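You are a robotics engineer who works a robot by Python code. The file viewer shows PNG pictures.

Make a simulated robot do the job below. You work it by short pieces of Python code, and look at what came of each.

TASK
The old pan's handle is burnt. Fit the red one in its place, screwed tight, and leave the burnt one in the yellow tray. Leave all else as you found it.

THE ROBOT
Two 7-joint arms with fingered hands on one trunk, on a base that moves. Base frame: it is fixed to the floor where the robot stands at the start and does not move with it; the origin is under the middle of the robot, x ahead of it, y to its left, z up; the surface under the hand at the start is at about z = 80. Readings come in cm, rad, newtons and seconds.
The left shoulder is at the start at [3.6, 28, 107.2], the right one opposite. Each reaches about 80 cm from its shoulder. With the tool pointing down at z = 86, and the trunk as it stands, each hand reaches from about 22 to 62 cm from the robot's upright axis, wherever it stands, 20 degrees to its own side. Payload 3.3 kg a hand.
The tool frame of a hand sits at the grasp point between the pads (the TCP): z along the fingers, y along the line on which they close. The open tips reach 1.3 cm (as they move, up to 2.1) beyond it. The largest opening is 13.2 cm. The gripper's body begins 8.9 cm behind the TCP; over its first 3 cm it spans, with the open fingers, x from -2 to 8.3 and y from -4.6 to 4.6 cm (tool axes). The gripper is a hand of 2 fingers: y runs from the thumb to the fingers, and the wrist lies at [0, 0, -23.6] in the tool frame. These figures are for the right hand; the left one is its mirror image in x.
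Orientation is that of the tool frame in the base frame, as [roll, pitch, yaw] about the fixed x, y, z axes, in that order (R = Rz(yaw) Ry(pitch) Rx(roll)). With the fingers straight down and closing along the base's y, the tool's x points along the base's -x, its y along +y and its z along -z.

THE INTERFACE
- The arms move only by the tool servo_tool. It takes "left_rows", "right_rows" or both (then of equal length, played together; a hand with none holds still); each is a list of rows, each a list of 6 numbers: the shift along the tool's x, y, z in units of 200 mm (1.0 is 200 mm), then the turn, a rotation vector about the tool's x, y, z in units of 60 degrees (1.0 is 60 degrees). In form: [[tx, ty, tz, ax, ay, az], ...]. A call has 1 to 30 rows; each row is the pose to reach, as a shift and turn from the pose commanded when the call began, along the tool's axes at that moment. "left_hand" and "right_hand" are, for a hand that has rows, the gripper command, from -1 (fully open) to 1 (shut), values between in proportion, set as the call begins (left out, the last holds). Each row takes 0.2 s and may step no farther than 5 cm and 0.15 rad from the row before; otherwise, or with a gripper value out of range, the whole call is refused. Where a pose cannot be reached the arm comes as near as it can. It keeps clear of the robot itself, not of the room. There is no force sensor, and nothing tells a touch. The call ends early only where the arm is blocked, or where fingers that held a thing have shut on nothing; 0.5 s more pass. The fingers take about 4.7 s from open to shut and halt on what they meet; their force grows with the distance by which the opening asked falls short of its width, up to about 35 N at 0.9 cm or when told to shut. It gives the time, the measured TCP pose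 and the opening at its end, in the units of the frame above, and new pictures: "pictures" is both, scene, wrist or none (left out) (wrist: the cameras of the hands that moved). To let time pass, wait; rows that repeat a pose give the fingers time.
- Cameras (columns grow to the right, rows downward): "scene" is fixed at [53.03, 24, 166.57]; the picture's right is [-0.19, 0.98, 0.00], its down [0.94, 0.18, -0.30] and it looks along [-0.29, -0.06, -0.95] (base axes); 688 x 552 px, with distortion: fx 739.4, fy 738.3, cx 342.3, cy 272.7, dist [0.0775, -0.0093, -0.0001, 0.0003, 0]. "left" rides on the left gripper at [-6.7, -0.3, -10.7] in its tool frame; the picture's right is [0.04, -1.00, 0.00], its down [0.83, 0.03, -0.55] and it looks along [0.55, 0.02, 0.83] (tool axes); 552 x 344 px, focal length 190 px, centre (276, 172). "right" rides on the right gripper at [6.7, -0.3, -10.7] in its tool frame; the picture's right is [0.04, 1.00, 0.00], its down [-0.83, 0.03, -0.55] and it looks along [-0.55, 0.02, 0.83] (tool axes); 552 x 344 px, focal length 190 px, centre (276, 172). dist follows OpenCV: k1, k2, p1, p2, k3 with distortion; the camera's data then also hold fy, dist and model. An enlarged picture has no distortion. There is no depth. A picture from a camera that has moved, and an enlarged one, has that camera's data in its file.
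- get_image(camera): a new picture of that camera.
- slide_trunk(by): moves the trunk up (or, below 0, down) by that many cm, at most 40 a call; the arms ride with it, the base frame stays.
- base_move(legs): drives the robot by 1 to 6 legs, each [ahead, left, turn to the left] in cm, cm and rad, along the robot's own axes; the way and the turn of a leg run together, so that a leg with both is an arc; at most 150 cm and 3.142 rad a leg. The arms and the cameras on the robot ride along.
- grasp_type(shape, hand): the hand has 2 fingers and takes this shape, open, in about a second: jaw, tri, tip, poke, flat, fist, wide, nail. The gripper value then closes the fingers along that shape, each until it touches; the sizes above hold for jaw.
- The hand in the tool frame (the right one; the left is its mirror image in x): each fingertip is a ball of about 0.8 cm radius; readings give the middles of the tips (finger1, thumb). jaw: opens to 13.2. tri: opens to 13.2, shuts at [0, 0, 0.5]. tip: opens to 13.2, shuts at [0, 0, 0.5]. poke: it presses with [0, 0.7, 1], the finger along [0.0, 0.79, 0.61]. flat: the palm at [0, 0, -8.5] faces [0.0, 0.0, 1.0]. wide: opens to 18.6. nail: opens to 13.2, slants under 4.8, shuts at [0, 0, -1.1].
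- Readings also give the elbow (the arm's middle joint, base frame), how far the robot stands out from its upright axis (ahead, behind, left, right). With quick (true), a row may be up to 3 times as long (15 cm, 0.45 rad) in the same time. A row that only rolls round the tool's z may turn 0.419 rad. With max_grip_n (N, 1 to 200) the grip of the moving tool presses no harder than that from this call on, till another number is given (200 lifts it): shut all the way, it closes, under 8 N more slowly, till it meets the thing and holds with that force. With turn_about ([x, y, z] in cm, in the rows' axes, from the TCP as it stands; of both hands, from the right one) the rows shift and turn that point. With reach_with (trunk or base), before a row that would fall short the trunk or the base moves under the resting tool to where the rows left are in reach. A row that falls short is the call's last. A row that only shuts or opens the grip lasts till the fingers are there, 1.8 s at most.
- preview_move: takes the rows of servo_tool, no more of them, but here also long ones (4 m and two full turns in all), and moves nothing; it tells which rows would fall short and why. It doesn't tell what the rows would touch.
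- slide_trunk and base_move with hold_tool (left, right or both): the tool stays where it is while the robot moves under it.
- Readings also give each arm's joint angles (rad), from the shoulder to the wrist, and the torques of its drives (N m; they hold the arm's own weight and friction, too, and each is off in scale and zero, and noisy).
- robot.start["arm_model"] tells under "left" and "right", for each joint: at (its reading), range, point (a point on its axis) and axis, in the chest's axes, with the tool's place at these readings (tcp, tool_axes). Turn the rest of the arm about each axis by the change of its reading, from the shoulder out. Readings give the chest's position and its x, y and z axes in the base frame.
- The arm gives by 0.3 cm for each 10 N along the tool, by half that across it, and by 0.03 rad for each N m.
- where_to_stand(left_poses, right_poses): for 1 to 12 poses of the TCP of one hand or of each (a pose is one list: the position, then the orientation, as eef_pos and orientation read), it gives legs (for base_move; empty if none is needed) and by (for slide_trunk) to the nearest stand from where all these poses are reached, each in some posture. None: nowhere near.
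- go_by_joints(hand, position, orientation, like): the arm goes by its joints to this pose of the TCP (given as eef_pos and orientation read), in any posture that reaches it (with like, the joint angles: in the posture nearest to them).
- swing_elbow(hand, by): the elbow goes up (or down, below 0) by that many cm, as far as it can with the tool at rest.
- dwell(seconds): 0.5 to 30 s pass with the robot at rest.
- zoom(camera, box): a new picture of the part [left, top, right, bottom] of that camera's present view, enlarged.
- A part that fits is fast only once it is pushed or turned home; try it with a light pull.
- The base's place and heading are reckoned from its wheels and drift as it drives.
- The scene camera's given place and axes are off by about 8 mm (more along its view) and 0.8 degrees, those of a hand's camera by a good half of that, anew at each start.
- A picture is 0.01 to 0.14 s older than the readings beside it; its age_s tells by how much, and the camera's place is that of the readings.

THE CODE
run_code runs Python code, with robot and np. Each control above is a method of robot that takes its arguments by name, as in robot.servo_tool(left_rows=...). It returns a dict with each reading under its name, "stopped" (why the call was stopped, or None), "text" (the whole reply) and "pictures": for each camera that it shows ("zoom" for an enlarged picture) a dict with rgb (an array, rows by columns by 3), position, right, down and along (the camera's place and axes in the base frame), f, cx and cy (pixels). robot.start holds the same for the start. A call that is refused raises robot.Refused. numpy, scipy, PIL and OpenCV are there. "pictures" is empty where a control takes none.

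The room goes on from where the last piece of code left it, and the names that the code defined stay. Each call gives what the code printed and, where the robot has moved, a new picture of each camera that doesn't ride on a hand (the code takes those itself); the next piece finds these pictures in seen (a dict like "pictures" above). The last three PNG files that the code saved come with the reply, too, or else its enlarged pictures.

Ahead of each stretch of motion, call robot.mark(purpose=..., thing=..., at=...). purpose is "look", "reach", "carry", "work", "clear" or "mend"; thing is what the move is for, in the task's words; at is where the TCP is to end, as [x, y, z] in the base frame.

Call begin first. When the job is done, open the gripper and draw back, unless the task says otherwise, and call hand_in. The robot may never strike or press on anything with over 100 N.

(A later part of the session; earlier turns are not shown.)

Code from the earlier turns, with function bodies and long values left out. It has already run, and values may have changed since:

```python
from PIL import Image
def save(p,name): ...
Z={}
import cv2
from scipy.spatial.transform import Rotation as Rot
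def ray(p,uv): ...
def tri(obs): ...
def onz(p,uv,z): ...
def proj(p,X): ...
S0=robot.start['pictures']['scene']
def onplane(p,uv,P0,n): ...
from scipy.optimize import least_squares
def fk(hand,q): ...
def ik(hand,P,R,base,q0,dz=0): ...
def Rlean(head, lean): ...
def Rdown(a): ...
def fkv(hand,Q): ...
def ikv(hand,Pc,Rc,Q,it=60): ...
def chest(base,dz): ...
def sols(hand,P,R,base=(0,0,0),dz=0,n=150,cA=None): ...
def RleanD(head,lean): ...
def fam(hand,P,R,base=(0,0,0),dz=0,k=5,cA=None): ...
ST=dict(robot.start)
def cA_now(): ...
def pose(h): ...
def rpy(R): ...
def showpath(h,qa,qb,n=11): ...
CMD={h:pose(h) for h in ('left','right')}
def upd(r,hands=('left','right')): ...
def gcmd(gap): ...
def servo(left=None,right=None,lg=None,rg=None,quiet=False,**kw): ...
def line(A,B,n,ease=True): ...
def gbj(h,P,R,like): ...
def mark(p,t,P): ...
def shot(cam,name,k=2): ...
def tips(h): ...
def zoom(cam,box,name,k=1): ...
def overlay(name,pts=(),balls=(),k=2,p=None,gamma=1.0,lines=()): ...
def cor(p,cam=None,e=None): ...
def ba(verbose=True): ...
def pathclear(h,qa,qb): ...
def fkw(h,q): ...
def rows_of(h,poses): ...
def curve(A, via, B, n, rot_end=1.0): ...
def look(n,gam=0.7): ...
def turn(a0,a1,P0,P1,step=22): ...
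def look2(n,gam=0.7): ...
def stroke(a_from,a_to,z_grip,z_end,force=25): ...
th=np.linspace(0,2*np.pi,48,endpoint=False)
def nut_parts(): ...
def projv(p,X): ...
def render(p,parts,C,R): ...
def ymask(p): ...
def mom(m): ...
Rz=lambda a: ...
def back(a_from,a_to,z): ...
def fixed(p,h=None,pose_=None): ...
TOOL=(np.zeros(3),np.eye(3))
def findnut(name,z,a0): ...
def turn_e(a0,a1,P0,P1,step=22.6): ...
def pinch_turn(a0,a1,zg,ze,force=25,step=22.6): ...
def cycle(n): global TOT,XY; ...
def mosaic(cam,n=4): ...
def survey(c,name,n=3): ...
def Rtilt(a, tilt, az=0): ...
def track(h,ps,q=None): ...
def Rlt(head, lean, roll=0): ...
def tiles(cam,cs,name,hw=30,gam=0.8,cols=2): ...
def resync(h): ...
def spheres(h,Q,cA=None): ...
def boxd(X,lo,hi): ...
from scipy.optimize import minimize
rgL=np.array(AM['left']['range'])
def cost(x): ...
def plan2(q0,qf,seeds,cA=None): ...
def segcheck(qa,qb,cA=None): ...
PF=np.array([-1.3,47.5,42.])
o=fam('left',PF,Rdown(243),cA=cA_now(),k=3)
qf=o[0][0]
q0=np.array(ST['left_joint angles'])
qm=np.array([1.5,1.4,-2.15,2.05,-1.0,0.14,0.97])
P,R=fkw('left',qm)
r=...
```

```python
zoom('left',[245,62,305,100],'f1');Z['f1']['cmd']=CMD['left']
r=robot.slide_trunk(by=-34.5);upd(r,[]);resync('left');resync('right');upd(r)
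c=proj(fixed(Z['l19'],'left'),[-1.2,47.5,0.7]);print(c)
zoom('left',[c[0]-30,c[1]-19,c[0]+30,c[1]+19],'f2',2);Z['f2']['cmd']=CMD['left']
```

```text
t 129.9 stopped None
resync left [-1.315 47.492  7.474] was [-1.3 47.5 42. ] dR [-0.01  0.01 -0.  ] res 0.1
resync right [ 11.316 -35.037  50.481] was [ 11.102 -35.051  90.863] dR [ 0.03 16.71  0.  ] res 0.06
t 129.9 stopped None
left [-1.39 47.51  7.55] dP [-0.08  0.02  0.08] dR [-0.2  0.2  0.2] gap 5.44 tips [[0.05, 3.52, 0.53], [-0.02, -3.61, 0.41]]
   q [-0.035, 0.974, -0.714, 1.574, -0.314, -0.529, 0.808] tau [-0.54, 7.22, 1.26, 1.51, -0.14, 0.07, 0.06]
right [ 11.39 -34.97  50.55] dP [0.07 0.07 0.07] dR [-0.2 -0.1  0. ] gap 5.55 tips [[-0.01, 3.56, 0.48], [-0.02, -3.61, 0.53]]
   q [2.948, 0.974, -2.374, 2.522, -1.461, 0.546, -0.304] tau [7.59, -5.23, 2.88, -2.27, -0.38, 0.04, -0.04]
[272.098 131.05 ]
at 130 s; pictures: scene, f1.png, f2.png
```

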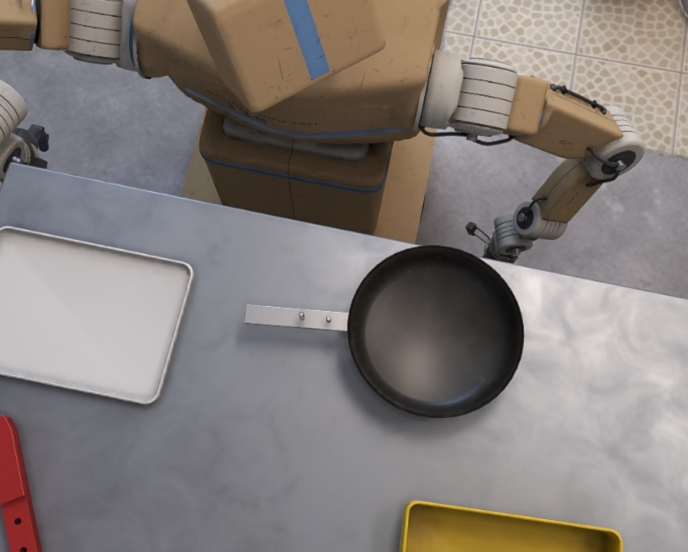

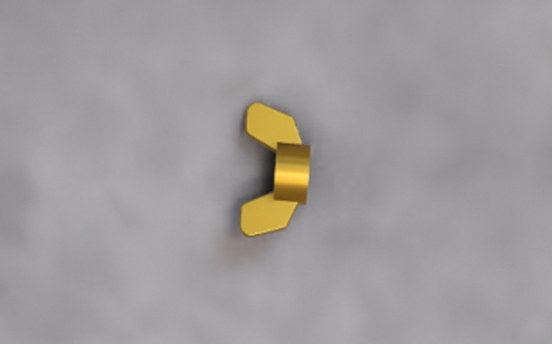

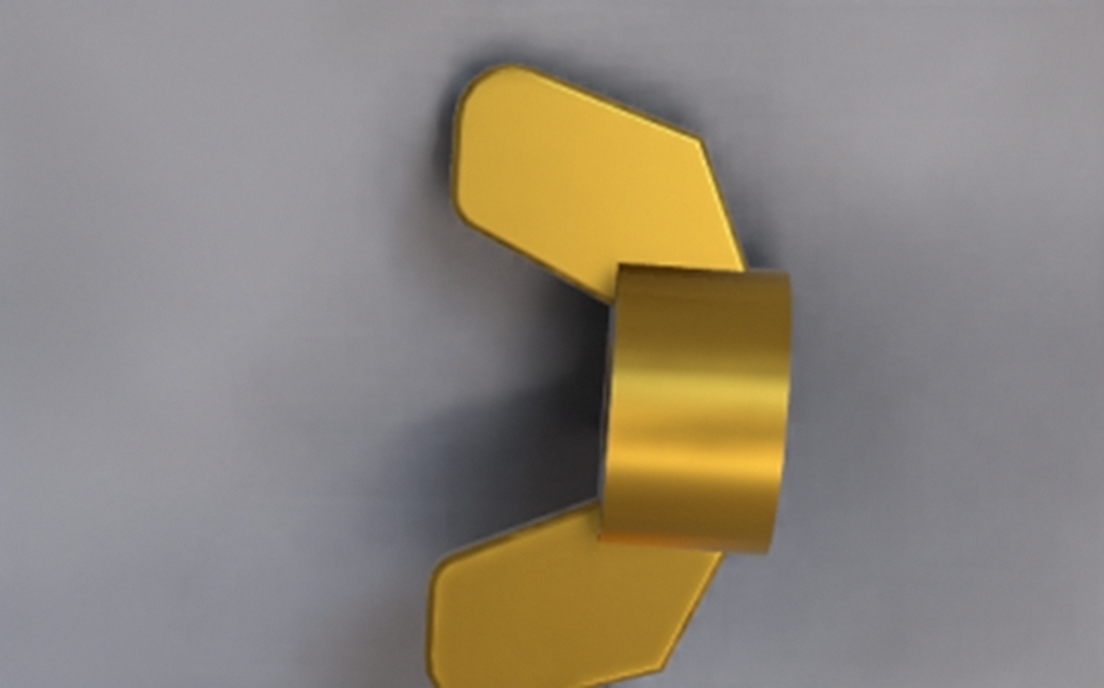

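```python
S,rad,_=spheres('right',np.array([ST['right_joint angles']]));print('right clearance',(boxd(S,[20.3,-25.5,0],[90,140,80])-rad).min(),ST['chest position'],ST['chest axes'],ST['trunk travel left (down, up)'])
p=zoom('left',[232,112,312,162],'f3');p['cmd']=CMD['left']
from scipy.ndimage import distance_transform_edt as edt,map_coordinates
# wing outline as seen flat-on in f2
def nut_parts():
    boss=np.array([[0.75*np.cos(t),0.75*np.sin(t),z] for t in th for z in (-0.92,0)])
    prof=[(0.6,0.15),(1.4,0.52),(1.67,1.48),(1.64,1.64),(1.55,1.76),(1.39,1.83),(1.0,1.83),(0.86,1.75),(0.52,0.92)]
    return [boss]+[np.array([[x,s*r,h-0.92] for r,h in prof for x in (-0.15,0.15)]) for s in (1,-1)]
def edge_res(p,m_pts,parts,C,R):
    # signed distance of observed outline points to the union of the projected convex parts
    D=[]
    for V in parts:
        h=cv2.convexHull(projv(p,V@R.T+C).astype(np.float32));D.append([-cv2.pointPolygonTest(h,(float(a),float(b)),True) for a,b in m_pts])
    return np.min(D,0)
def outline(m,step=4):
    c=max(cv2.findContours(m,cv2.RETR_EXTERNAL,cv2.CHAIN_APPROX_NONE)[0],key=len)[::step,0]+0.5
    return c[(c[:,0]>2)&(c[:,1]>2)&(c[:,0]<m.shape[1]-2)&(c[:,1]<m.shape[0]-2)]
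def drawfit(p,parts,C,R,name,k=2):
    im=cv2.resize((255*(p['rgb']/255.)**.75).astype('uint8'),None,fx=k,fy=k,interpolation=cv2.INTER_CUBIC)
    for V in parts:cv2.polylines(im,[cv2.convexHull((projv(p,V@R.T+C)*k).round().astype(np.int32))],True,(0,255,0),1)
    Image.fromarray(im).save(name+'.png')
NP2=nut_parts()
def Rlie(az,roll,pitch=0):
    a=np.array([np.cos(np.radians(az)),np.sin(np.radians(az)),0]);n=np.array([0,0,1.]);R=np.c_[n,np.cross(a,n),a]
    return R@Rot.from_euler('y',pitch,degrees=True).as_matrix()@Rz(roll)
pf=fixed(Z['f3']);o=outline(ymask(pf))
for r0 in (-20,0,20):
    s=least_squares(lambda x:edge_res(pf,o,NP2,x[:3],Rlie(*x[3:]))+0.5,[-1.2,47.6,0.75,-27,r0,0],diff_step=None,x_scale=[.1,.1,.3,2,5,5],jac=lambda x:np.array([(edge_res(pf,o,NP2,(x+d)[:3],Rlie(*(x+d)[3:]))-edge_res(pf,o,NP2,(x-d)[:3],Rlie(*(x-d)[3:])))/2/d.max() for d in np.diag([.01,.01,.02,.3,.5,.5])]).T,loss='soft_l1')
    print(s.x,s.cost)
drawfit(pf,NP2,s.x[:3],Rlie(*s.x[3:]),'f3')
p1=fixed(Z['f1'],pose_=Z['f1']['cmd']);p2=fixed(Z['f2'])
for a,b in [((293,117),(350,70)),((287,226),(332,334)),((310,144),(395,136)),((306,204),(385,277))]:print(tri([(p1,a),(p2,b)]))
```

```text
right clearance -0.2953266437926292 [-5.86, 4.95, 72.65] [[0.9085, -0.0001, -0.4178], [0.0, 1.0, -0.0003], [0.4178, 0.0003, 0.9085]] [-0.9, 75.1]
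[ -1.216  48.071   0.294 -32.89   21.86   -1.038] 135.1555285348356
[ -1.218  48.068   0.302 -32.847  22.617  -1.074] 135.27836486946887
[ -1.217  48.071   0.295 -32.86   22.545  -1.068] 135.13191281758137
(array([-2.114, 47.071, -0.086]), [0.18, 0.18])
(array([-0.697, 49.262,  0.905]), [0.17, 0.17])
(array([-2.231, 47.835,  0.265]), [0.19, 0.19])
(array([-1.438, 49.065,  0.619]), [0.2, 0.2])
at 130 s; pictures: f3.png
```

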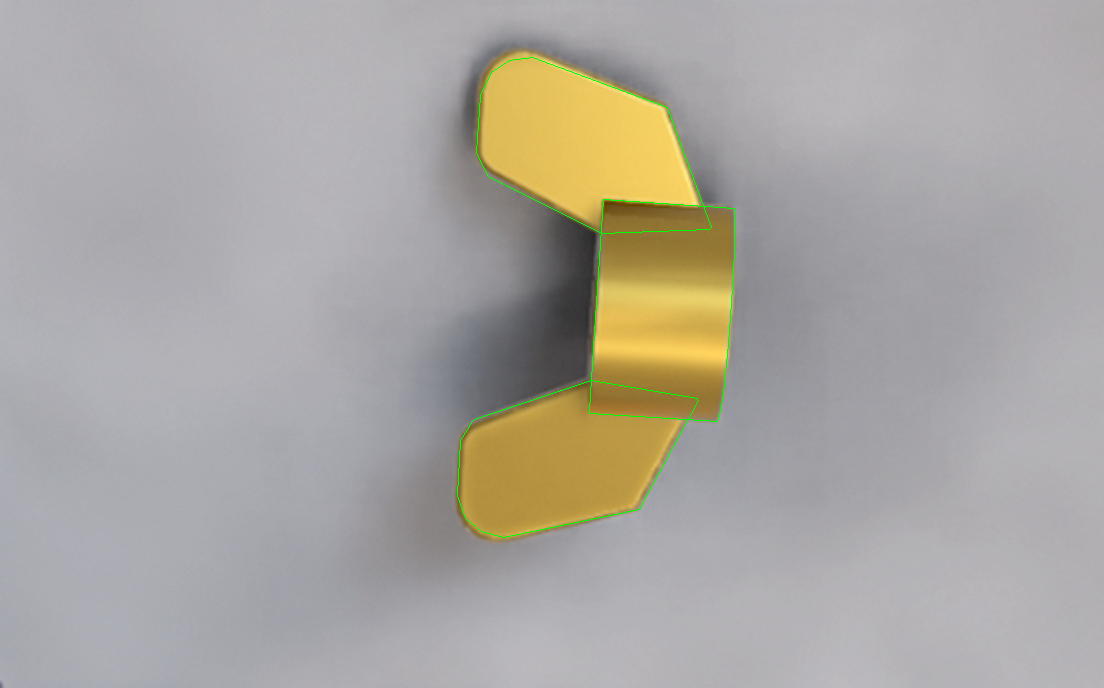

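```python
def fitnut(p,f,x0,dx,mask=None,pri=None):
    o=outline(ymask(p) if mask is None else mask)
    def res(x):
        r=edge_res(p,o,NP2,*f(x))+0.5
        return r if pri is None else np.r_[r,pri(x)]
    s=least_squares(res,x0,x_scale=np.array(dx)*10,jac=lambda x:np.array([(res(x+d)-res(x-d))/2/d.max() for d in np.diag(dx)]).T,loss='soft_l1')
    print('fit',s.x,round(s.cost,1));return s.x
C=onz(pf,proj(pf,s.x[:3]),0.6);az=-32.9;ax=np.array([np.cos(np.radians(az)),np.sin(np.radians(az)),0])
P=C-0.42*ax;P[2]=1.9;print(P)
r=servo(left=line(CMD['left'],(P,Rdown(270+az)),8),lg=3.2)
pf=fixed(zoom('left',[228,133,320,190],'f4'))
x=fitnut(pf,lambda x:(x[:3],Rlie(*x[3:])),[*C,az,21,0],[.01,.01,.02,.3,.5,.5]);drawfit(pf,NP2,x[:3],Rlie(*x[3:]),'f4')
p3=fixed(Z['f3'],pose_=Z['f3']['cmd']);print(tri([(p3,proj(p3,s.x[:3])),(pf,proj(pf,x[:3]))]))
```

```text
[-1.632 48.192  1.9  ]
t 131.9 stopped None
left [-1.57 48.08  1.93] dP [ 0.06 -0.11  0.03] dR [0.  0.1 0.1] gap 3.22 tips [[-0.02, 2.27, 0.46], [0.02, -2.43, 0.47]]
   q [0.094, 0.81, -0.798, 1.234, -0.265, -0.387, 0.579] tau [-0.84, 7.4, 1.31, 1.3, -0.15, 0.02, 0.09]
fit [ -1.203  48.173   0.256 -32.12   29.718   0.332] 184.8
(array([-1.262, 48.054,  0.446]), [0.04, 0.04])
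at 132 s; pictures: scene, f4.png
```

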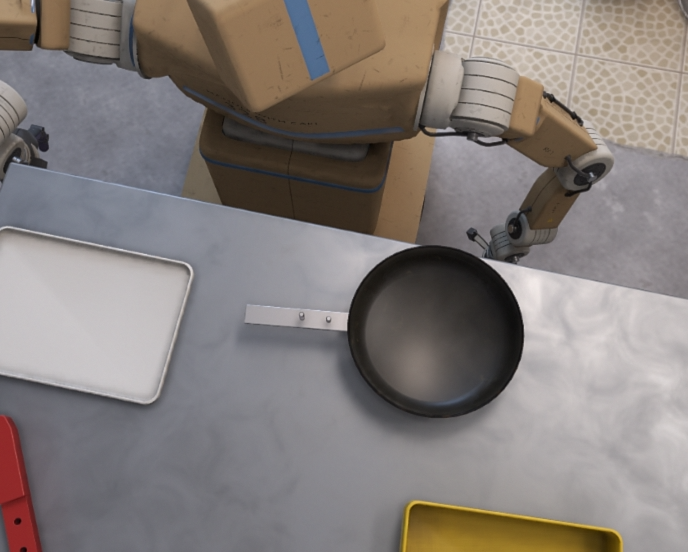

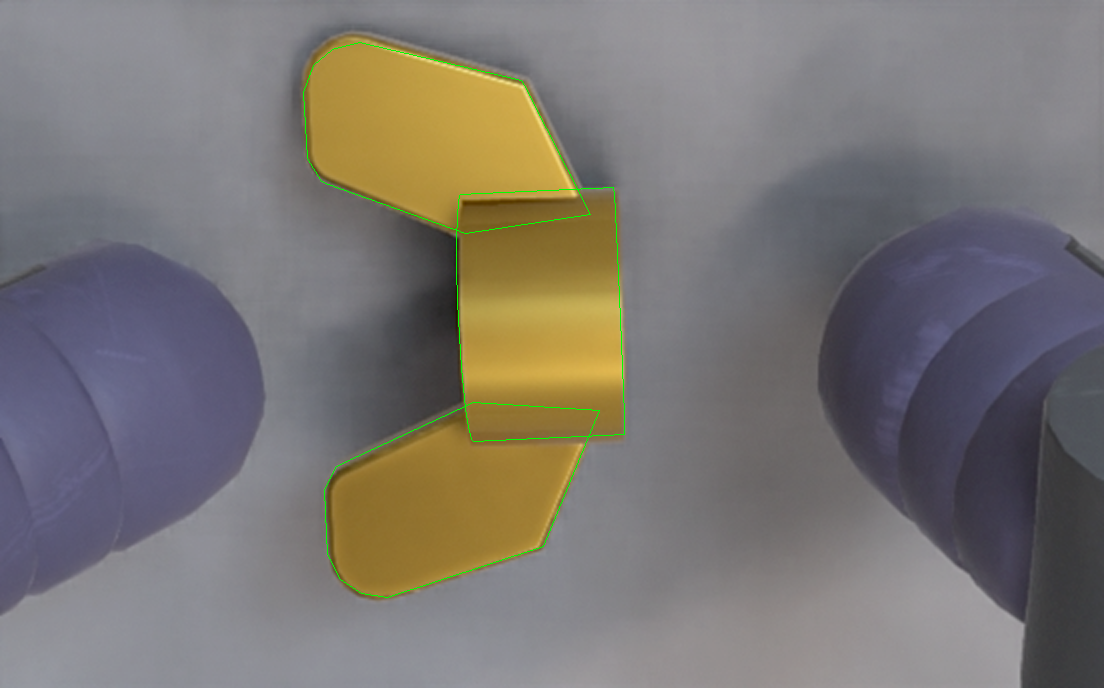

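```python
P=np.array([-1.60,48.2,1.25])
r=servo(left=line(CMD['left'],(P,Rdown(270+az)),3))
pf=fixed(zoom('left',[228,133,320,190],'f5'))
x=fitnut(pf,lambda x:(x[:3],Rlie(*x[3:])),[*C,az,21,0],[.01,.01,.02,.3,.5,.5]);drawfit(pf,NP2,x[:3],Rlie(*x[3:]),'f5')
```

```text
t 132.8 stopped None
left [-1.63 48.18  1.39] dP [-0.03 -0.02  0.14] dR [0.  0.1 0.1] gap 3.23 tips [[-0.01, 2.43, 0.5], [0.02, -2.43, 0.47]]
   q [0.106, 0.791, -0.801, 1.194, -0.262, -0.368, 0.564] tau [-0.68, 6.96, 0.99, 0.58, 0.06, -0.03, 0.01]
fit [ -1.102  48.135   0.142 -32.198  30.808   0.764] 224.1
at 133 s; pictures: scene, f5.png
```

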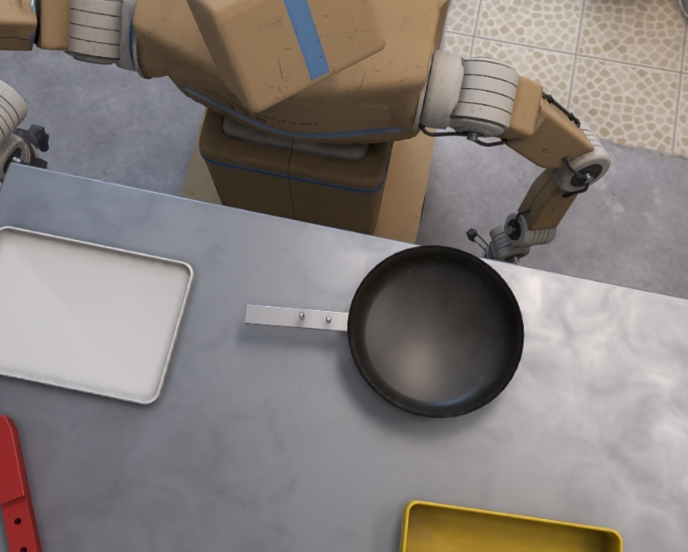

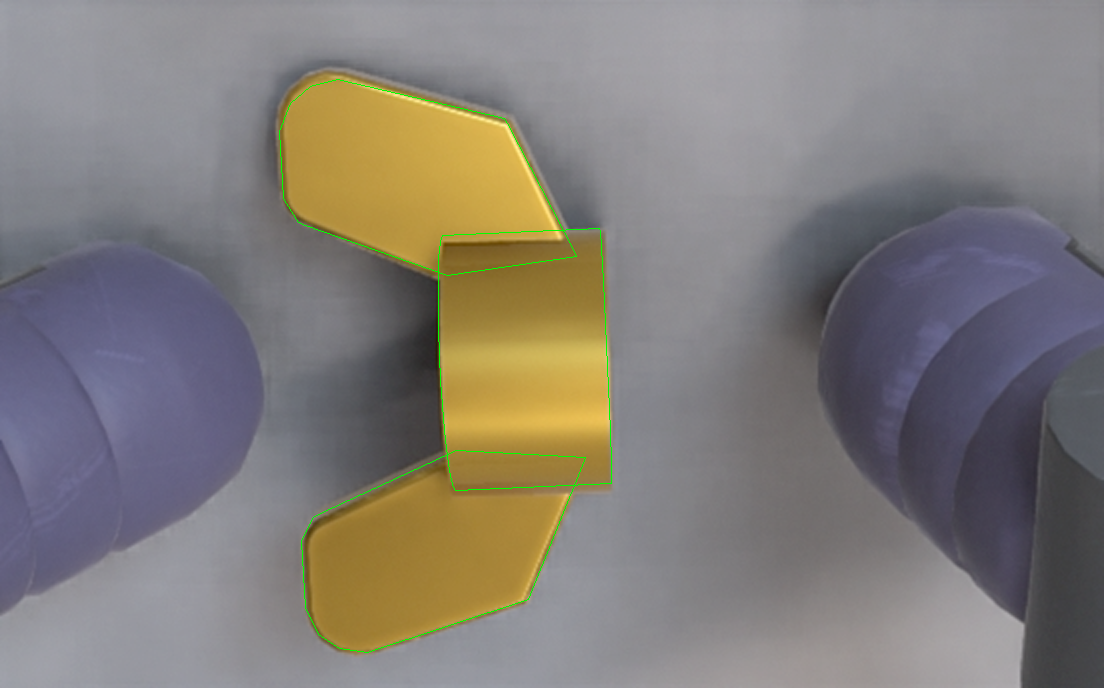

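```python
Rl=Rdown(270+az);P=np.array([-1.60,48.2,1.17])+0.07*ax-0.06*Rl[:,0]
r=servo(left=[(P,Rl)]*2,lg=0,max_grip_n=5)
r=servo(left=[(P,Rl)],lg=0,max_grip_n=5)
zoom('left',[228,133,320,190],'f6',2)
```

```text
t 133.7 stopped None
left [-1.69 48.18  1.39] dP [-0.12  0.07  0.22] dR [ 0.   0.4 -0. ] gap 2.01 tips [[0.02, 2.05, 0.63], [-0.04, -1.95, 0.56]]
   q [0.106, 0.791, -0.801, 1.197, -0.265, -0.375, 0.567] tau [-0.17, 6.44, 1.51, 1.22, 0.41, 0.3, 0.06]
t 134.4 stopped None
left [-2.03 48.47  1.59] dP [-0.46  0.36  0.42] dR [ 0.6  1.2 -0.1] gap 0.07 tips [[0.0, 1.07, 0.59], [-0.05, -1.48, 0.66]]
   q [0.105, 0.796, -0.801, 1.201, -0.274, -0.387, 0.571] tau [3.72, 3.23, 2.78, 3.6, 1.39, 1.83, 0.06]
at 134 s; pictures: scene, f6.png
```

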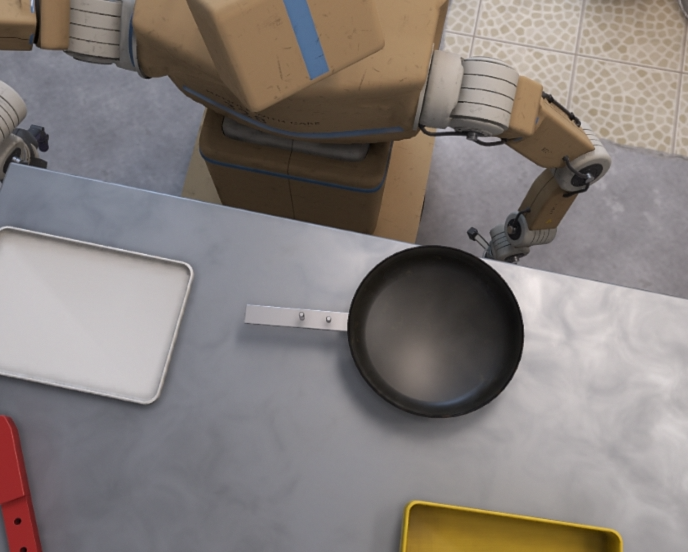

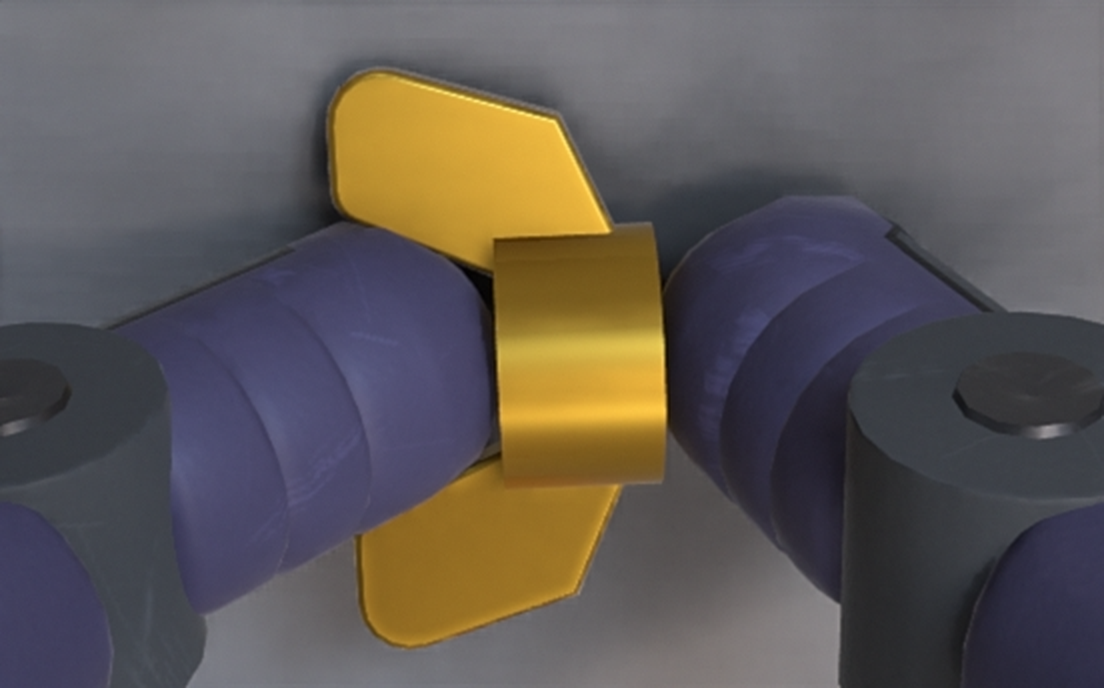

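```python
r=servo(left=[(P+[0,0,d],Rl) for d in (0.1,0.2,0.3,0.4,0.55,0.8,1.2,1.8)])
zoom('left',[228,133,320,190],'f7',2)
```

```text
t 136.3 stopped None
left [-1.59 48.07  3.06] dP [-0.02 -0.04  0.09] dR [0.1 0.2 0.1] gap 0.12 tips [[0.03, 0.96, 0.59], [0.03, -1.1, 0.48]]
   q [0.068, 0.843, -0.782, 1.304, -0.274, -0.417, 0.602] tau [-0.75, 7.19, 1.18, 0.73, -0.13, 0.11, 0.02]
at 136 s; pictures: scene, f7.png
```

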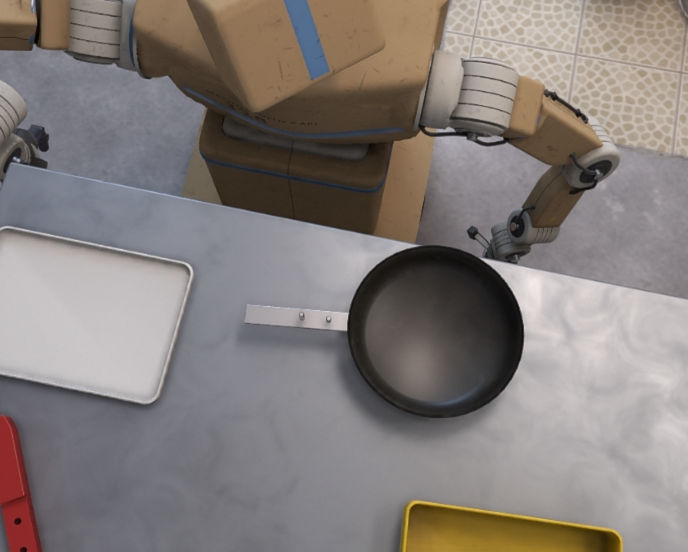

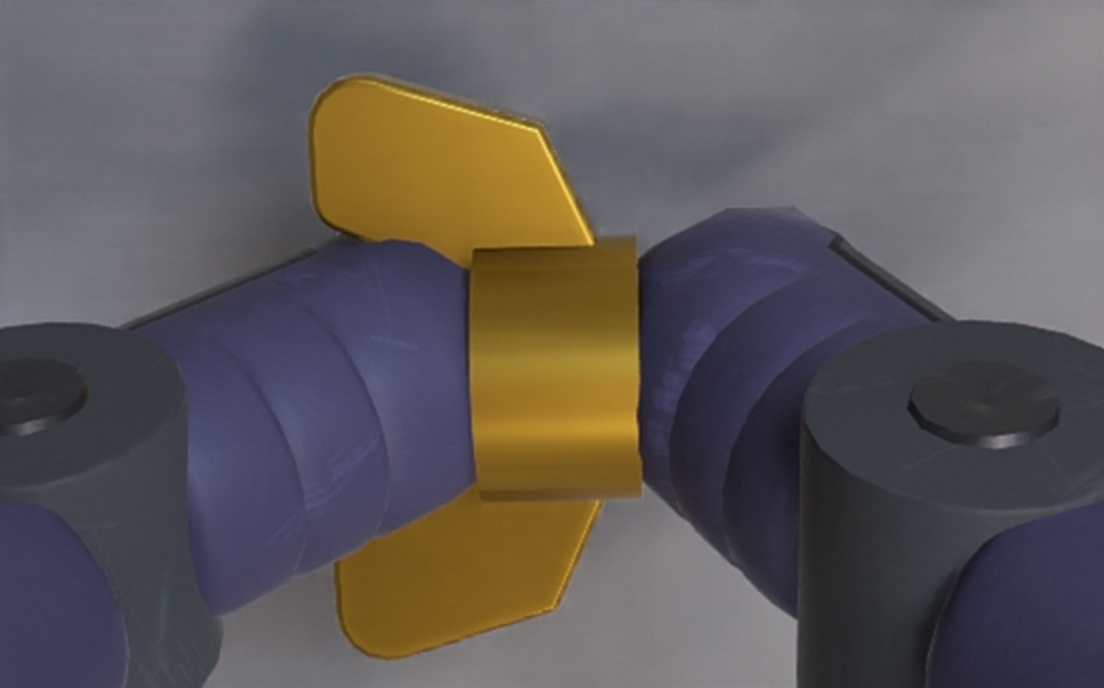

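```python
S,rad,_=spheres('right',np.array([ST['right_joint angles']]));print(np.c_[S[0],rad,boxd(S,[20.3,-25.5,77],[90,140,80])[0]].round(1))
print(onz(cor(S0,'scene'),(10,165),80))
zoom('scene',[0,80,140,192],'s20');shot('right','r20')
P,R=CMD['right']
for d in ([0,-3,0],[-1,-4,-1],[0,-4,-2]):
    print(robot.preview_move(right_rows=rows_of('right',line(CMD['right'],(P+d,R),4)))['text'])
```

```text
[[  1.9 -34.8  78.9   6.5  20.6]
 [  5.  -40.6  82.2   6.5  21.6]
 [  8.  -46.3  85.6   6.5  24.8]
 [ 10.4 -41.1  83.8   6.   18.9]
 [ 12.8 -35.9  82.    6.   13. ]
 [ 16.  -29.   79.6   6.    5.5]
 [ 17.7 -31.1  73.1   6.    7.3]
 [ 15.9 -32.3  66.8   5.   13. ]
 [ 14.5 -33.1  62.1   5.5  17.7]
 [ 14.4 -40.2  62.1   2.2  21.8]
 [  7.  -34.5  56.1   1.5  26.4]
 [ 17.5 -34.5  53.    1.5  25.8]
 [  7.6 -35.3  51.2   1.   30.4]
 [ 14.3 -35.3  49.2   1.   30.1]]
[ 22.266 -23.455  80.   ]
right hand would fall short: row 2, 3, 4 (row 2: joint 1, 4, 5 at its end (1 is at the shoulder); short by 1.0 cm and 0.0 rad; another posture of the arm reaches the last pose; with reach_with the robot looks for a place from which the rows are in reach)
right fingertips at the last pose, as now bent (base frame): [[7.7, -38.1, 51.0], [14.6, -38.1, 49.0]]
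right hand would fall short: row 2, 3, 4 (row 2: joint 1, 4, 5 at its end (1 is at the shoulder); short by 1.4 cm and 0.0 rad; another posture of the arm reaches the last pose; with reach_with the robot looks for a place from which the rows are in reach)
right fingertips at the last pose, as now bent (base frame): [[6.7, -39.1, 50.0], [13.6, -39.1, 48.0]]
right hand would fall short: row 2, 3, 4 (row 2: joint 1, 4, 5 at its end (1 is at the shoulder); short by 0.7 cm and 0.0 rad; another posture of the arm reaches the last pose; with reach_with the robot looks for a place from which the rows are in reach)
right fingertips at the last pose, as now bent (base frame): [[7.7, -39.1, 49.0], [14.6, -39.1, 47.0]]
at 136 s; pictures: scene, s20.png, r20.png
```

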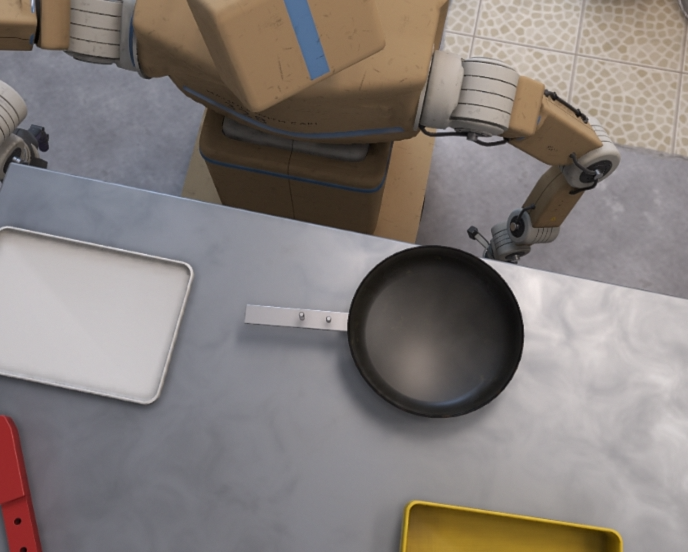

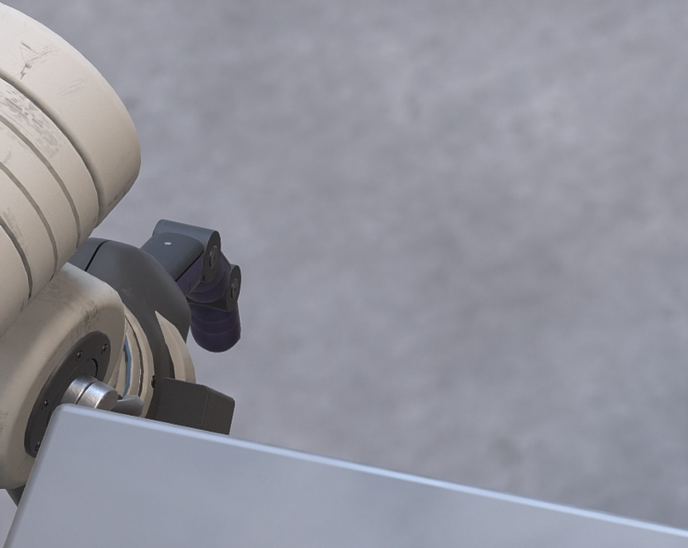

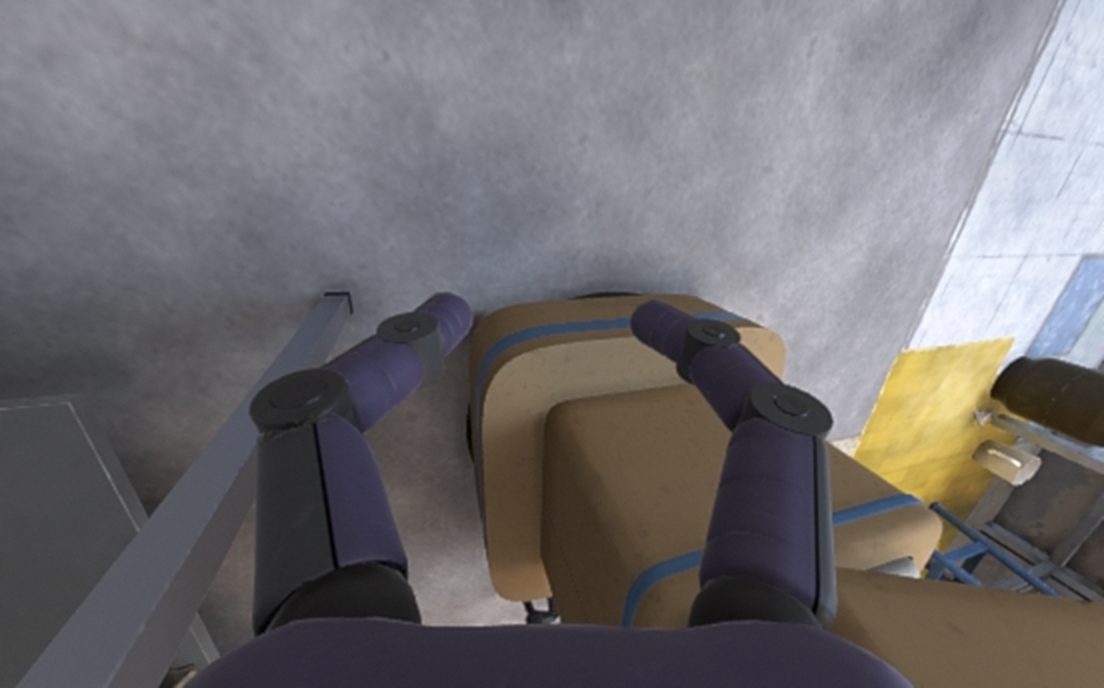

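```python
print([onz(cor(Z['s20']),(110,398),z) for z in (73,76)])
r=robot.slide_trunk(by=34.5);upd(r,[]);resync('left');resync('right');upd(r);print(ST['chest position'],ST['trunk travel left (down, up)'])
zoom('left',[228,133,320,190],'f8',1)
```

```text
[array([ 18.902, -26.099,  73.   ]), array([ 20.012, -24.465,  76.   ])]
t 141.0 stopped None
resync left [-1.619 48.133 37.451] was [-1.574 48.112  2.97 ] dR [-0.02 -0.01  0.01] res 0.11
resync right [ 11.305 -35.043  84.97 ] was [ 11.316 -35.037  50.481] dR [0.   0.01 0.04] res 0.07
t 141.0 stopped None
left [-1.65 48.14 37.54] dP [-0.03  0.01  0.09] dR [ 0.  -0.2  0. ] gap 0.03 tips [[0.04, 0.83, 0.44], [-0.04, -1.1, 0.58]]
   q [-0.148, 0.728, -0.606, 1.166, -0.469, -0.466, 0.485] tau [1.02, 7.94, 1.97, 1.6, -0.04, -0.06, 0.09]
right [ 11.42 -34.87  84.92] dP [ 0.12  0.17 -0.05] dR [-0.1 -0.1  0.1] gap 5.55 tips [[-0.01, 3.56, 0.48], [-0.02, -3.61, 0.53]]
   q [2.417, 0.829, -2.358, 2.175, -1.457, 0.501, -0.508] tau [11.12, -3.34, 3.68, -1.92, -0.52, 0.13, 0.09]
[-12.92, 4.97, 107.4] [-35.4, 40.6]
at 141 s; pictures: scene, f8.png
```

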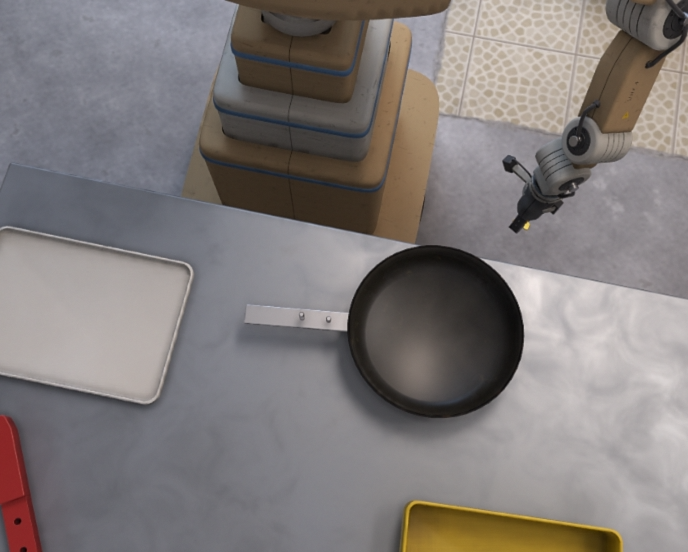

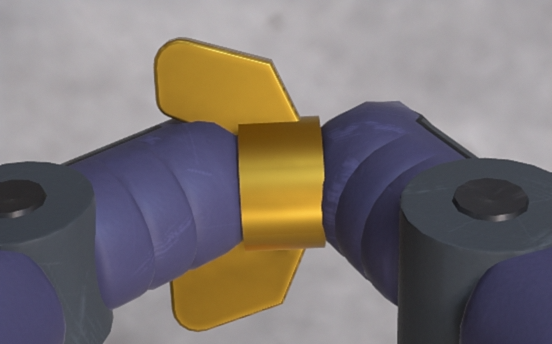

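```python
def fitnut(p,f,x0,dx,pri=None,verbose=True):
    ps=p if isinstance(p,list) else [p];os_=[]
    for p in ps:
        m=ymask2(p);o=np.vstack([c[::3,0]+0.5 for c in cv2.findContours(m,cv2.RETR_EXTERNAL,cv2.CHAIN_APPROX_NONE)[0]])
        hsv=cv2.cvtColor(cv2.GaussianBlur(p['rgb'],(3,3),0),cv2.COLOR_RGB2HSV)
        pur=cv2.morphologyEx(((hsv[...,0]>112)&(hsv[...,0]<160)&(hsv[...,1]>50)).astype(np.uint8),cv2.MORPH_OPEN,np.ones((7,7),np.uint8));pur=cv2.dilate(pur,np.ones((15,15),np.uint8))
        o=o[(pur[o[:,1].astype(int),o[:,0].astype(int)]==0)&(o[:,0]>2)&(o[:,1]>2)&(o[:,0]<m.shape[1]-2)&(o[:,1]<m.shape[0]-2)];os_.append(o)
    def res(x):
        r=np.concatenate([edge_res(p,o,NP2,*f(x))+0.0 for p,o in zip(ps,os_)])
        return r if pri is None else np.r_[r,pri(x)]
    s=least_squares(res,x0,x_scale=np.array(dx)*10,jac=lambda x:np.array([(res(x+d)-res(x-d))/2/d.max() for d in np.diag(dx)]).T,loss='soft_l1')
    if verbose:print('fit',s.x,round(s.cost,1),[len(o) for o in os_])
    return s.x
def ymask2(p):
    hsv=cv2.cvtColor(cv2.GaussianBlur(p['rgb'],(3,3),0),cv2.COLOR_RGB2HSV)
    m=((hsv[...,0]>=12)&(hsv[...,0]<=35)&((hsv[...,1]>140)|((hsv[...,2]>200)&(hsv[...,1]>70)))&(hsv[...,2]>25)).astype(np.uint8)
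    m=cv2.morphologyEx(m,cv2.MORPH_CLOSE,np.ones((5,5),np.uint8));m=cv2.morphologyEx(m,cv2.MORPH_OPEN,np.ones((3,3),np.uint8))
    cs,_=cv2.findContours(m,cv2.RETR_EXTERNAL,cv2.CHAIN_APPROX_NONE);o=np.zeros_like(m);cv2.drawContours(o,[c for c in cs if cv2.contourArea(c)>300],-1,1,-1);return o
def Rintool(roll,t1=0,t2=0):
    R=np.c_[[0,0,-1.],[-1.,0,0],[0,1.,0]]
    return Rot.from_euler('xz',[t1,t2],degrees=True).as_matrix()@R@Rz(roll)
pt=fixed(Z['f8'],pose_=TOOL)
for r0 in (15,25,35):
    xn=fitnut(pt,lambda x:(x[:3],Rintool(*x[3:])),[0,0.35,0.7,r0,0,0],[.01,.01,.02,.5,.5,.3],pri=lambda x:[(x[2]-0.7)/0.02])
drawfit(pt,NP2,xn[:3],Rintool(*xn[3:]),'f8');print(Rintool(25))
```

```text
fit [ 0.204  0.257  1.009 27.414 -7.287  2.444] 80.2 [154]
fit [ 0.204  0.257  1.01  27.545 -7.222  2.416] 80.3 [154]
fit [ 0.203  0.256  1.007 27.306 -7.131  2.357] 80.3 [154]
[[-0.423 -0.906  0.   ]
 [ 0.     0.     1.   ]
 [-0.906  0.423  0.   ]]
at 141 s; pictures: f8.png
```

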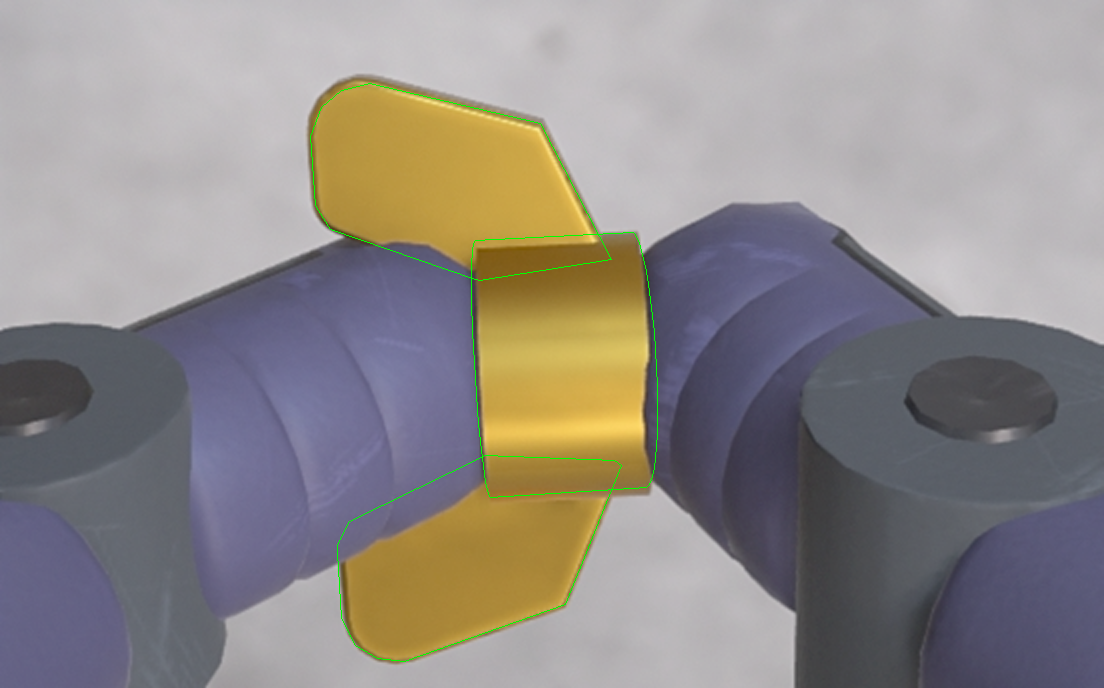

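```python
NT=(np.array([0,0.25,0.7]),Rintool(24,0,1.5))
def Rnut_w(head,tilt):
    h=np.radians(head);t=np.radians(tilt);uu=np.array([np.cos(h),np.sin(h),0]);k=np.array([0,0,1.])
    a=k*np.cos(t)-uu*np.sin(t);n=uu*np.cos(t)+k*np.sin(t);return np.c_[n,np.cross(a,n),a]
HO=np.array([39.5,-6,86.3]);RN=Rnut_w(110,28)
RLH=RN@NT[1].T;PLH=HO-RLH@NT[0];print(PLH,RLH,'wrist',PLH-23.6*RLH[:,2])
base=(-0.3,-2,0)
print('left HO');oL=fam('left',PLH,RLH,base,k=3)
print('right HO');fam('right',HO+[0,0,1],RleanD(110,43),base,k=2)
print('right stand');fam('right',[40,-3,82.3],RleanD(100,15),base,k=2)
print('left pick');fam('left',[40,-3,82.3],Rdown(100),base,k=2)
print('left nut');fam('left',[34.8,16.3,87],Rdown(46),base,k=2)
q0=np.array(ST['left_joint angles'])
for qm,qu in [(np.array([1.5,1.4,-2.15,2.05,-1.0,0.14,0.8]),np.array([2.6,1.1,-2.3,2.3,-1.35,0.8,1.0])),(np.array([1.5,1.45,-2.2,2.1,-1.05,0.2,0.8]),np.array([2.5,1.0,-2.1,2.3,-1.3,0.8,1.2]))]:
    print(np.round(segcheck(q0,qm),1),np.round(segcheck(qm,qu),1));showpath('left',qm,qu,4)
```

```text
[39.528 -5.262 86.381] [[ 0.977  0.186 -0.106]
 [-0.013 -0.442 -0.897]
 [-0.214  0.878 -0.429]] wrist [42.037 15.909 96.502]
left HO
       [ 1.41  0.53 -1.48  1.64 -0.59  0.41  1.34] 0.87 [ 29.  38. 101.]
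       [ 1.88  0.37 -2.37  1.67  0.31  0.45  1.77] 0.2 [ 30.  35. 112.]
       [ 0.97  0.24 -0.57  1.48 -1.42  0.05  0.96] 0.05 [27. 31. 91.]
right HO
       [ 1.88  0.44 -1.85  1.54 -0.74  0.7  -0.52] 0.71 [ 30. -40. 113.]
       [ 2.19  0.25 -2.55  1.6   0.16  0.78 -0.06] 0.01 [ 29. -36. 120.]
right stand
       [ 1.98  0.04 -1.91  1.46 -1.01  0.44 -0.22] 0.44 [ 31. -29. 116.]
left pick
       [ 1.96 -0.3  -1.88  1.07 -1.36  0.45 -0.03] 0.1 [ 29.  15. 115.]
left nut
       [ 2.37  0.36 -2.14  2.03 -1.02  0.48 -0.72] 0.43 [ 25.  34. 125.]
[ 2.9  6.3 15.5  0.  43.8 12.5] [ 6.9  7.3  4.3  0.  27.4  5.2]
  tcp [-0. 42. 65.] z [-0.3  -0.34 -0.89] wrist [ 7. 50. 86.] elbow [ -4.  61. 105.]
  tcp [ 5. 38. 73.] z [-0.31 -0.4  -0.86] wrist [13. 47. 93.] elbow [ -1.  60. 108.]
  tcp [ 7. 37. 81.] z [-0.33 -0.35 -0.88] wrist [ 15.  45. 102.] elbow [  0.  59. 113.]
  tcp [ 7. 37. 89.] z [-0.32 -0.24 -0.92] wrist [ 14.  43. 111.] elbow [ -1.  58. 119.]
[ 3.9  7.7 16.   0.  45.9 11.5] [ 7.6  7.4  4.7  0.  31.2  6.6]
  tcp [-6. 41. 66.] z [-0.41 -0.38 -0.83] wrist [ 4. 51. 86.] elbow [ -6.  61. 105.]
  tcp [ 3. 37. 73.] z [-0.36 -0.42 -0.83] wrist [12. 47. 93.] elbow [ -1.  60. 108.]
  tcp [ 8. 34. 82.] z [-0.33 -0.35 -0.87] wrist [ 16.  43. 103.] elbow [  2.  58. 113.]
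  tcp [ 9. 34. 91.] z [-0.27 -0.21 -0.94] wrist [ 15.  39. 113.] elbow [  1.  56. 120.]
at 141 s; pictures: none, as the robot has not moved
```

```python
qu=np.array([2.5,1.0,-2.1,2.25,-1.3,0.8,1.2])
qm=plan2(q0,qu,[[1.3,1.4,-2.15,2.05,-1.0,0.14],[1.0,1.4,-1.8,2.0,-0.8,0.1]])
A_,B_=segcheck(q0,qm),segcheck(qm,qu)
if min(A_[0],B_[0])>4.5 and min(A_[5],B_[5])>4:
    mark('mend','wing nut',PLH)
    P,R=fkw('left',qm);r=gbj('left',P,R,qm)
    if not r['stopped']:
        P,R=fkw('left',qu);r=gbj('left',P,R,qu)
    zoom('left',[228,133,320,190],'f9',1)
```

```text
42 [ 0.77  1.48 -1.35  2.12 -0.88  0.17] [ 5.5  9.  12.   0.  41.4  9.8] [ 5.6  5.6  6.3  0.  29.2  6.8]
45 [ 0.96  1.41 -1.72  2.11 -0.75  0.12] [ 6.4  9.6 12.7  0.  40.6  7.6] [ 5.5  5.6  5.7  0.  31.8  5.1]
  tcp [-2. 48. 38.] z [ 0.01  0.   -1.  ] wrist [-2. 48. 61.] elbow [-14.  51.  85.]
  tcp [10. 43. 45.] z [ 0.16 -0.2  -0.97] wrist [ 6. 48. 68.] elbow [-9. 55. 88.]
  tcp [13. 39. 53.] z [ 0.14 -0.36 -0.92] wrist [ 9. 48. 75.] elbow [-6. 58. 93.]
  tcp [10. 38. 60.] z [ 0.02 -0.47 -0.88] wrist [ 9. 49. 81.] elbow [-5. 60. 99.]
  tcp [ 3. 37. 67.] z [-0.14 -0.52 -0.84] wrist [ 6. 49. 87.] elbow [ -7.  62. 104.]
  tcp [ 3. 37. 67.] z [-0.14 -0.52 -0.84] wrist [ 6. 49. 87.] elbow [ -7.  62. 104.]
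  tcp [ 7. 31. 73.] z [-0.19 -0.6  -0.78] wrist [12. 46. 91.] elbow [ -3.  61. 104.]
  tcp [ 9. 29. 79.] z [-0.26 -0.56 -0.79] wrist [15. 43. 97.] elbow [  1.  59. 107.]
  tcp [10. 31. 85.] z [-0.29 -0.43 -0.86] wrist [ 17.  41. 105.] elbow [  3.  58. 113.]
  tcp [10. 34. 91.] z [-0.25 -0.24 -0.94] wrist [ 16.  39. 113.] elbow [  1.  56. 120.]
t 143.3 stopped None
left [ 3.04 36.77 66.72] dP [ 0.07 -0.   -0.01] dR [ 0.2  0.1 -0. ] gap 0.04 tips [[0.04, 0.83, 0.44], [-0.04, -1.1, 0.58]]
   q [0.766, 1.484, -1.342, 2.145, -0.888, 0.154, 0.855] tau [4.23, 7.89, 3.6, 1.76, 0.19, 0.57, 0.09]
t 147.0 stopped None
left [10.21 33.82 90.94] dP [ 0.1   0.02 -0.09] dR [-0.1 -0.1 -0.1] gap 0.04 tips [[0.04, 0.83, 0.44], [-0.04, -1.1, 0.58]]
   q [2.546, 0.997, -2.133, 2.271, -1.271, 0.812, 1.223] tau [8.7, -4.86, 4.73, -2.17, 0.26, 0.27, 0.1]
at 147 s; pictures: scene, f9.png
```

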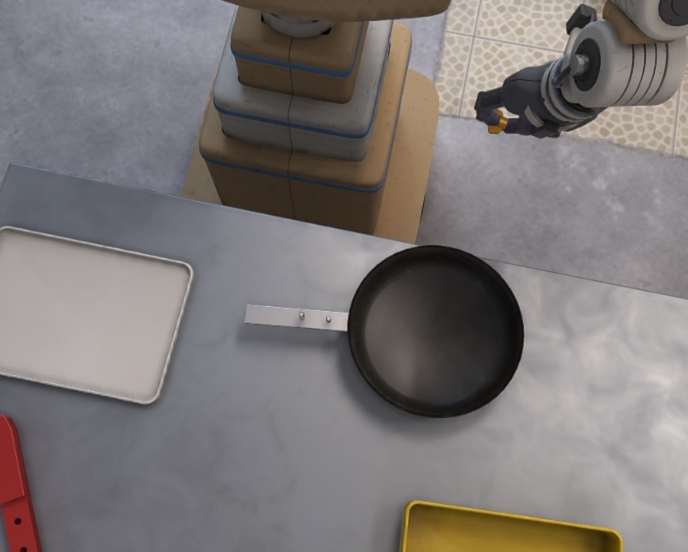

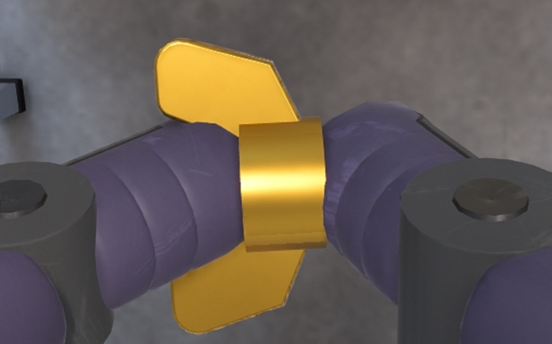

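```python
r=robot.base_move(legs=[[14.6,-7,0]]);upd(r,[]);print(ST['robot x, y, heading'],ST['chest position']);resync('left');resync('right');upd(r)
RRH=RleanD(110,43);PRH=HO+RN[:,2]*0.5-RRH[:,2]*0.5;PRpre=PRH-RRH[:,2]*3.5
psL=curve(CMD['left'],[[36,20,96],[39.5,0,93]],(PLH,RLH),22)
psR=curve(CMD['right'],[[31,-38,96],[40,-20,95]],(PRpre,RRH),22)
print(robot.preview_move(left_rows=rows_of('left',psL),right_rows=rows_of('right',psR))['text'])
track('left',psL);track('right',psR)
print([ (p[0]+p[1]@[8.3,0,-9]).round(1) for p in psR[::3]])
```

```text
t 149.0 stopped None
[0.21, -1.92, 0.004] [1.85, -1.87, 107.15]
resync left [24.745 26.927 90.969] was [10.113 33.802 91.034] dR [-0.02  0.08  0.06] res 0.09
resync right [ 26.029 -41.936  84.975] was [ 11.305 -35.043  84.97 ] dR [0.   0.07 0.04] res 0.07
t 149.0 stopped None
left [24.68 26.9  90.94] dP [-0.06 -0.03 -0.03] dR [0.1 0.  0. ] gap 0.04 tips [[0.04, 0.83, 0.44], [-0.04, -1.1, 0.58]]
   q [2.543, 0.993, -2.135, 2.267, -1.271, 0.813, 1.223] tau [8.6, -5.22, 4.38, -2.03, 0.16, 0.37, 0.1]
right [ 26.15 -41.9   84.96] dP [ 0.12  0.04 -0.02] dR [-0.   0.2 -0. ] gap 5.55 tips [[-0.01, 3.56, 0.48], [-0.02, -3.61, 0.53]]
   q [2.424, 0.831, -2.358, 2.175, -1.463, 0.508, -0.511] tau [10.7, -3.52, 3.86, -1.47, -0.44, 0.06, 0.07]
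every row is in reach
left fingertips at the last pose, as now bent (base frame): [[39.6, -6.1, 86.9], [39.3, -5.3, 85.1]]
right fingertips at the last pose, as now bent (base frame): [[37.0, -9.7, 89.3], [43.8, -7.2, 89.3]]
end q [ 1.59  0.53 -1.8   1.69 -0.29  0.44  1.49] err [0.] elbow [ 30.  38. 105.]
end q [ 1.95  0.5  -1.86  1.55 -0.8   0.78 -0.55] err [0.] elbow [ 29. -42. 114.]
[array([ 29.4, -48.4,  95.5]), array([ 31.2, -47.4,  97.8]), array([ 34. , -44.6,  99.5]), array([ 37.2, -40.1,  99.7]), array([ 40.3, -34.3,  98.4]), array([ 42.7, -28.4,  95.8]), array([ 44.1, -23.5,  92.9]), array([ 44.7, -20.3,  90.6])]
at 149 s; pictures: scene
```

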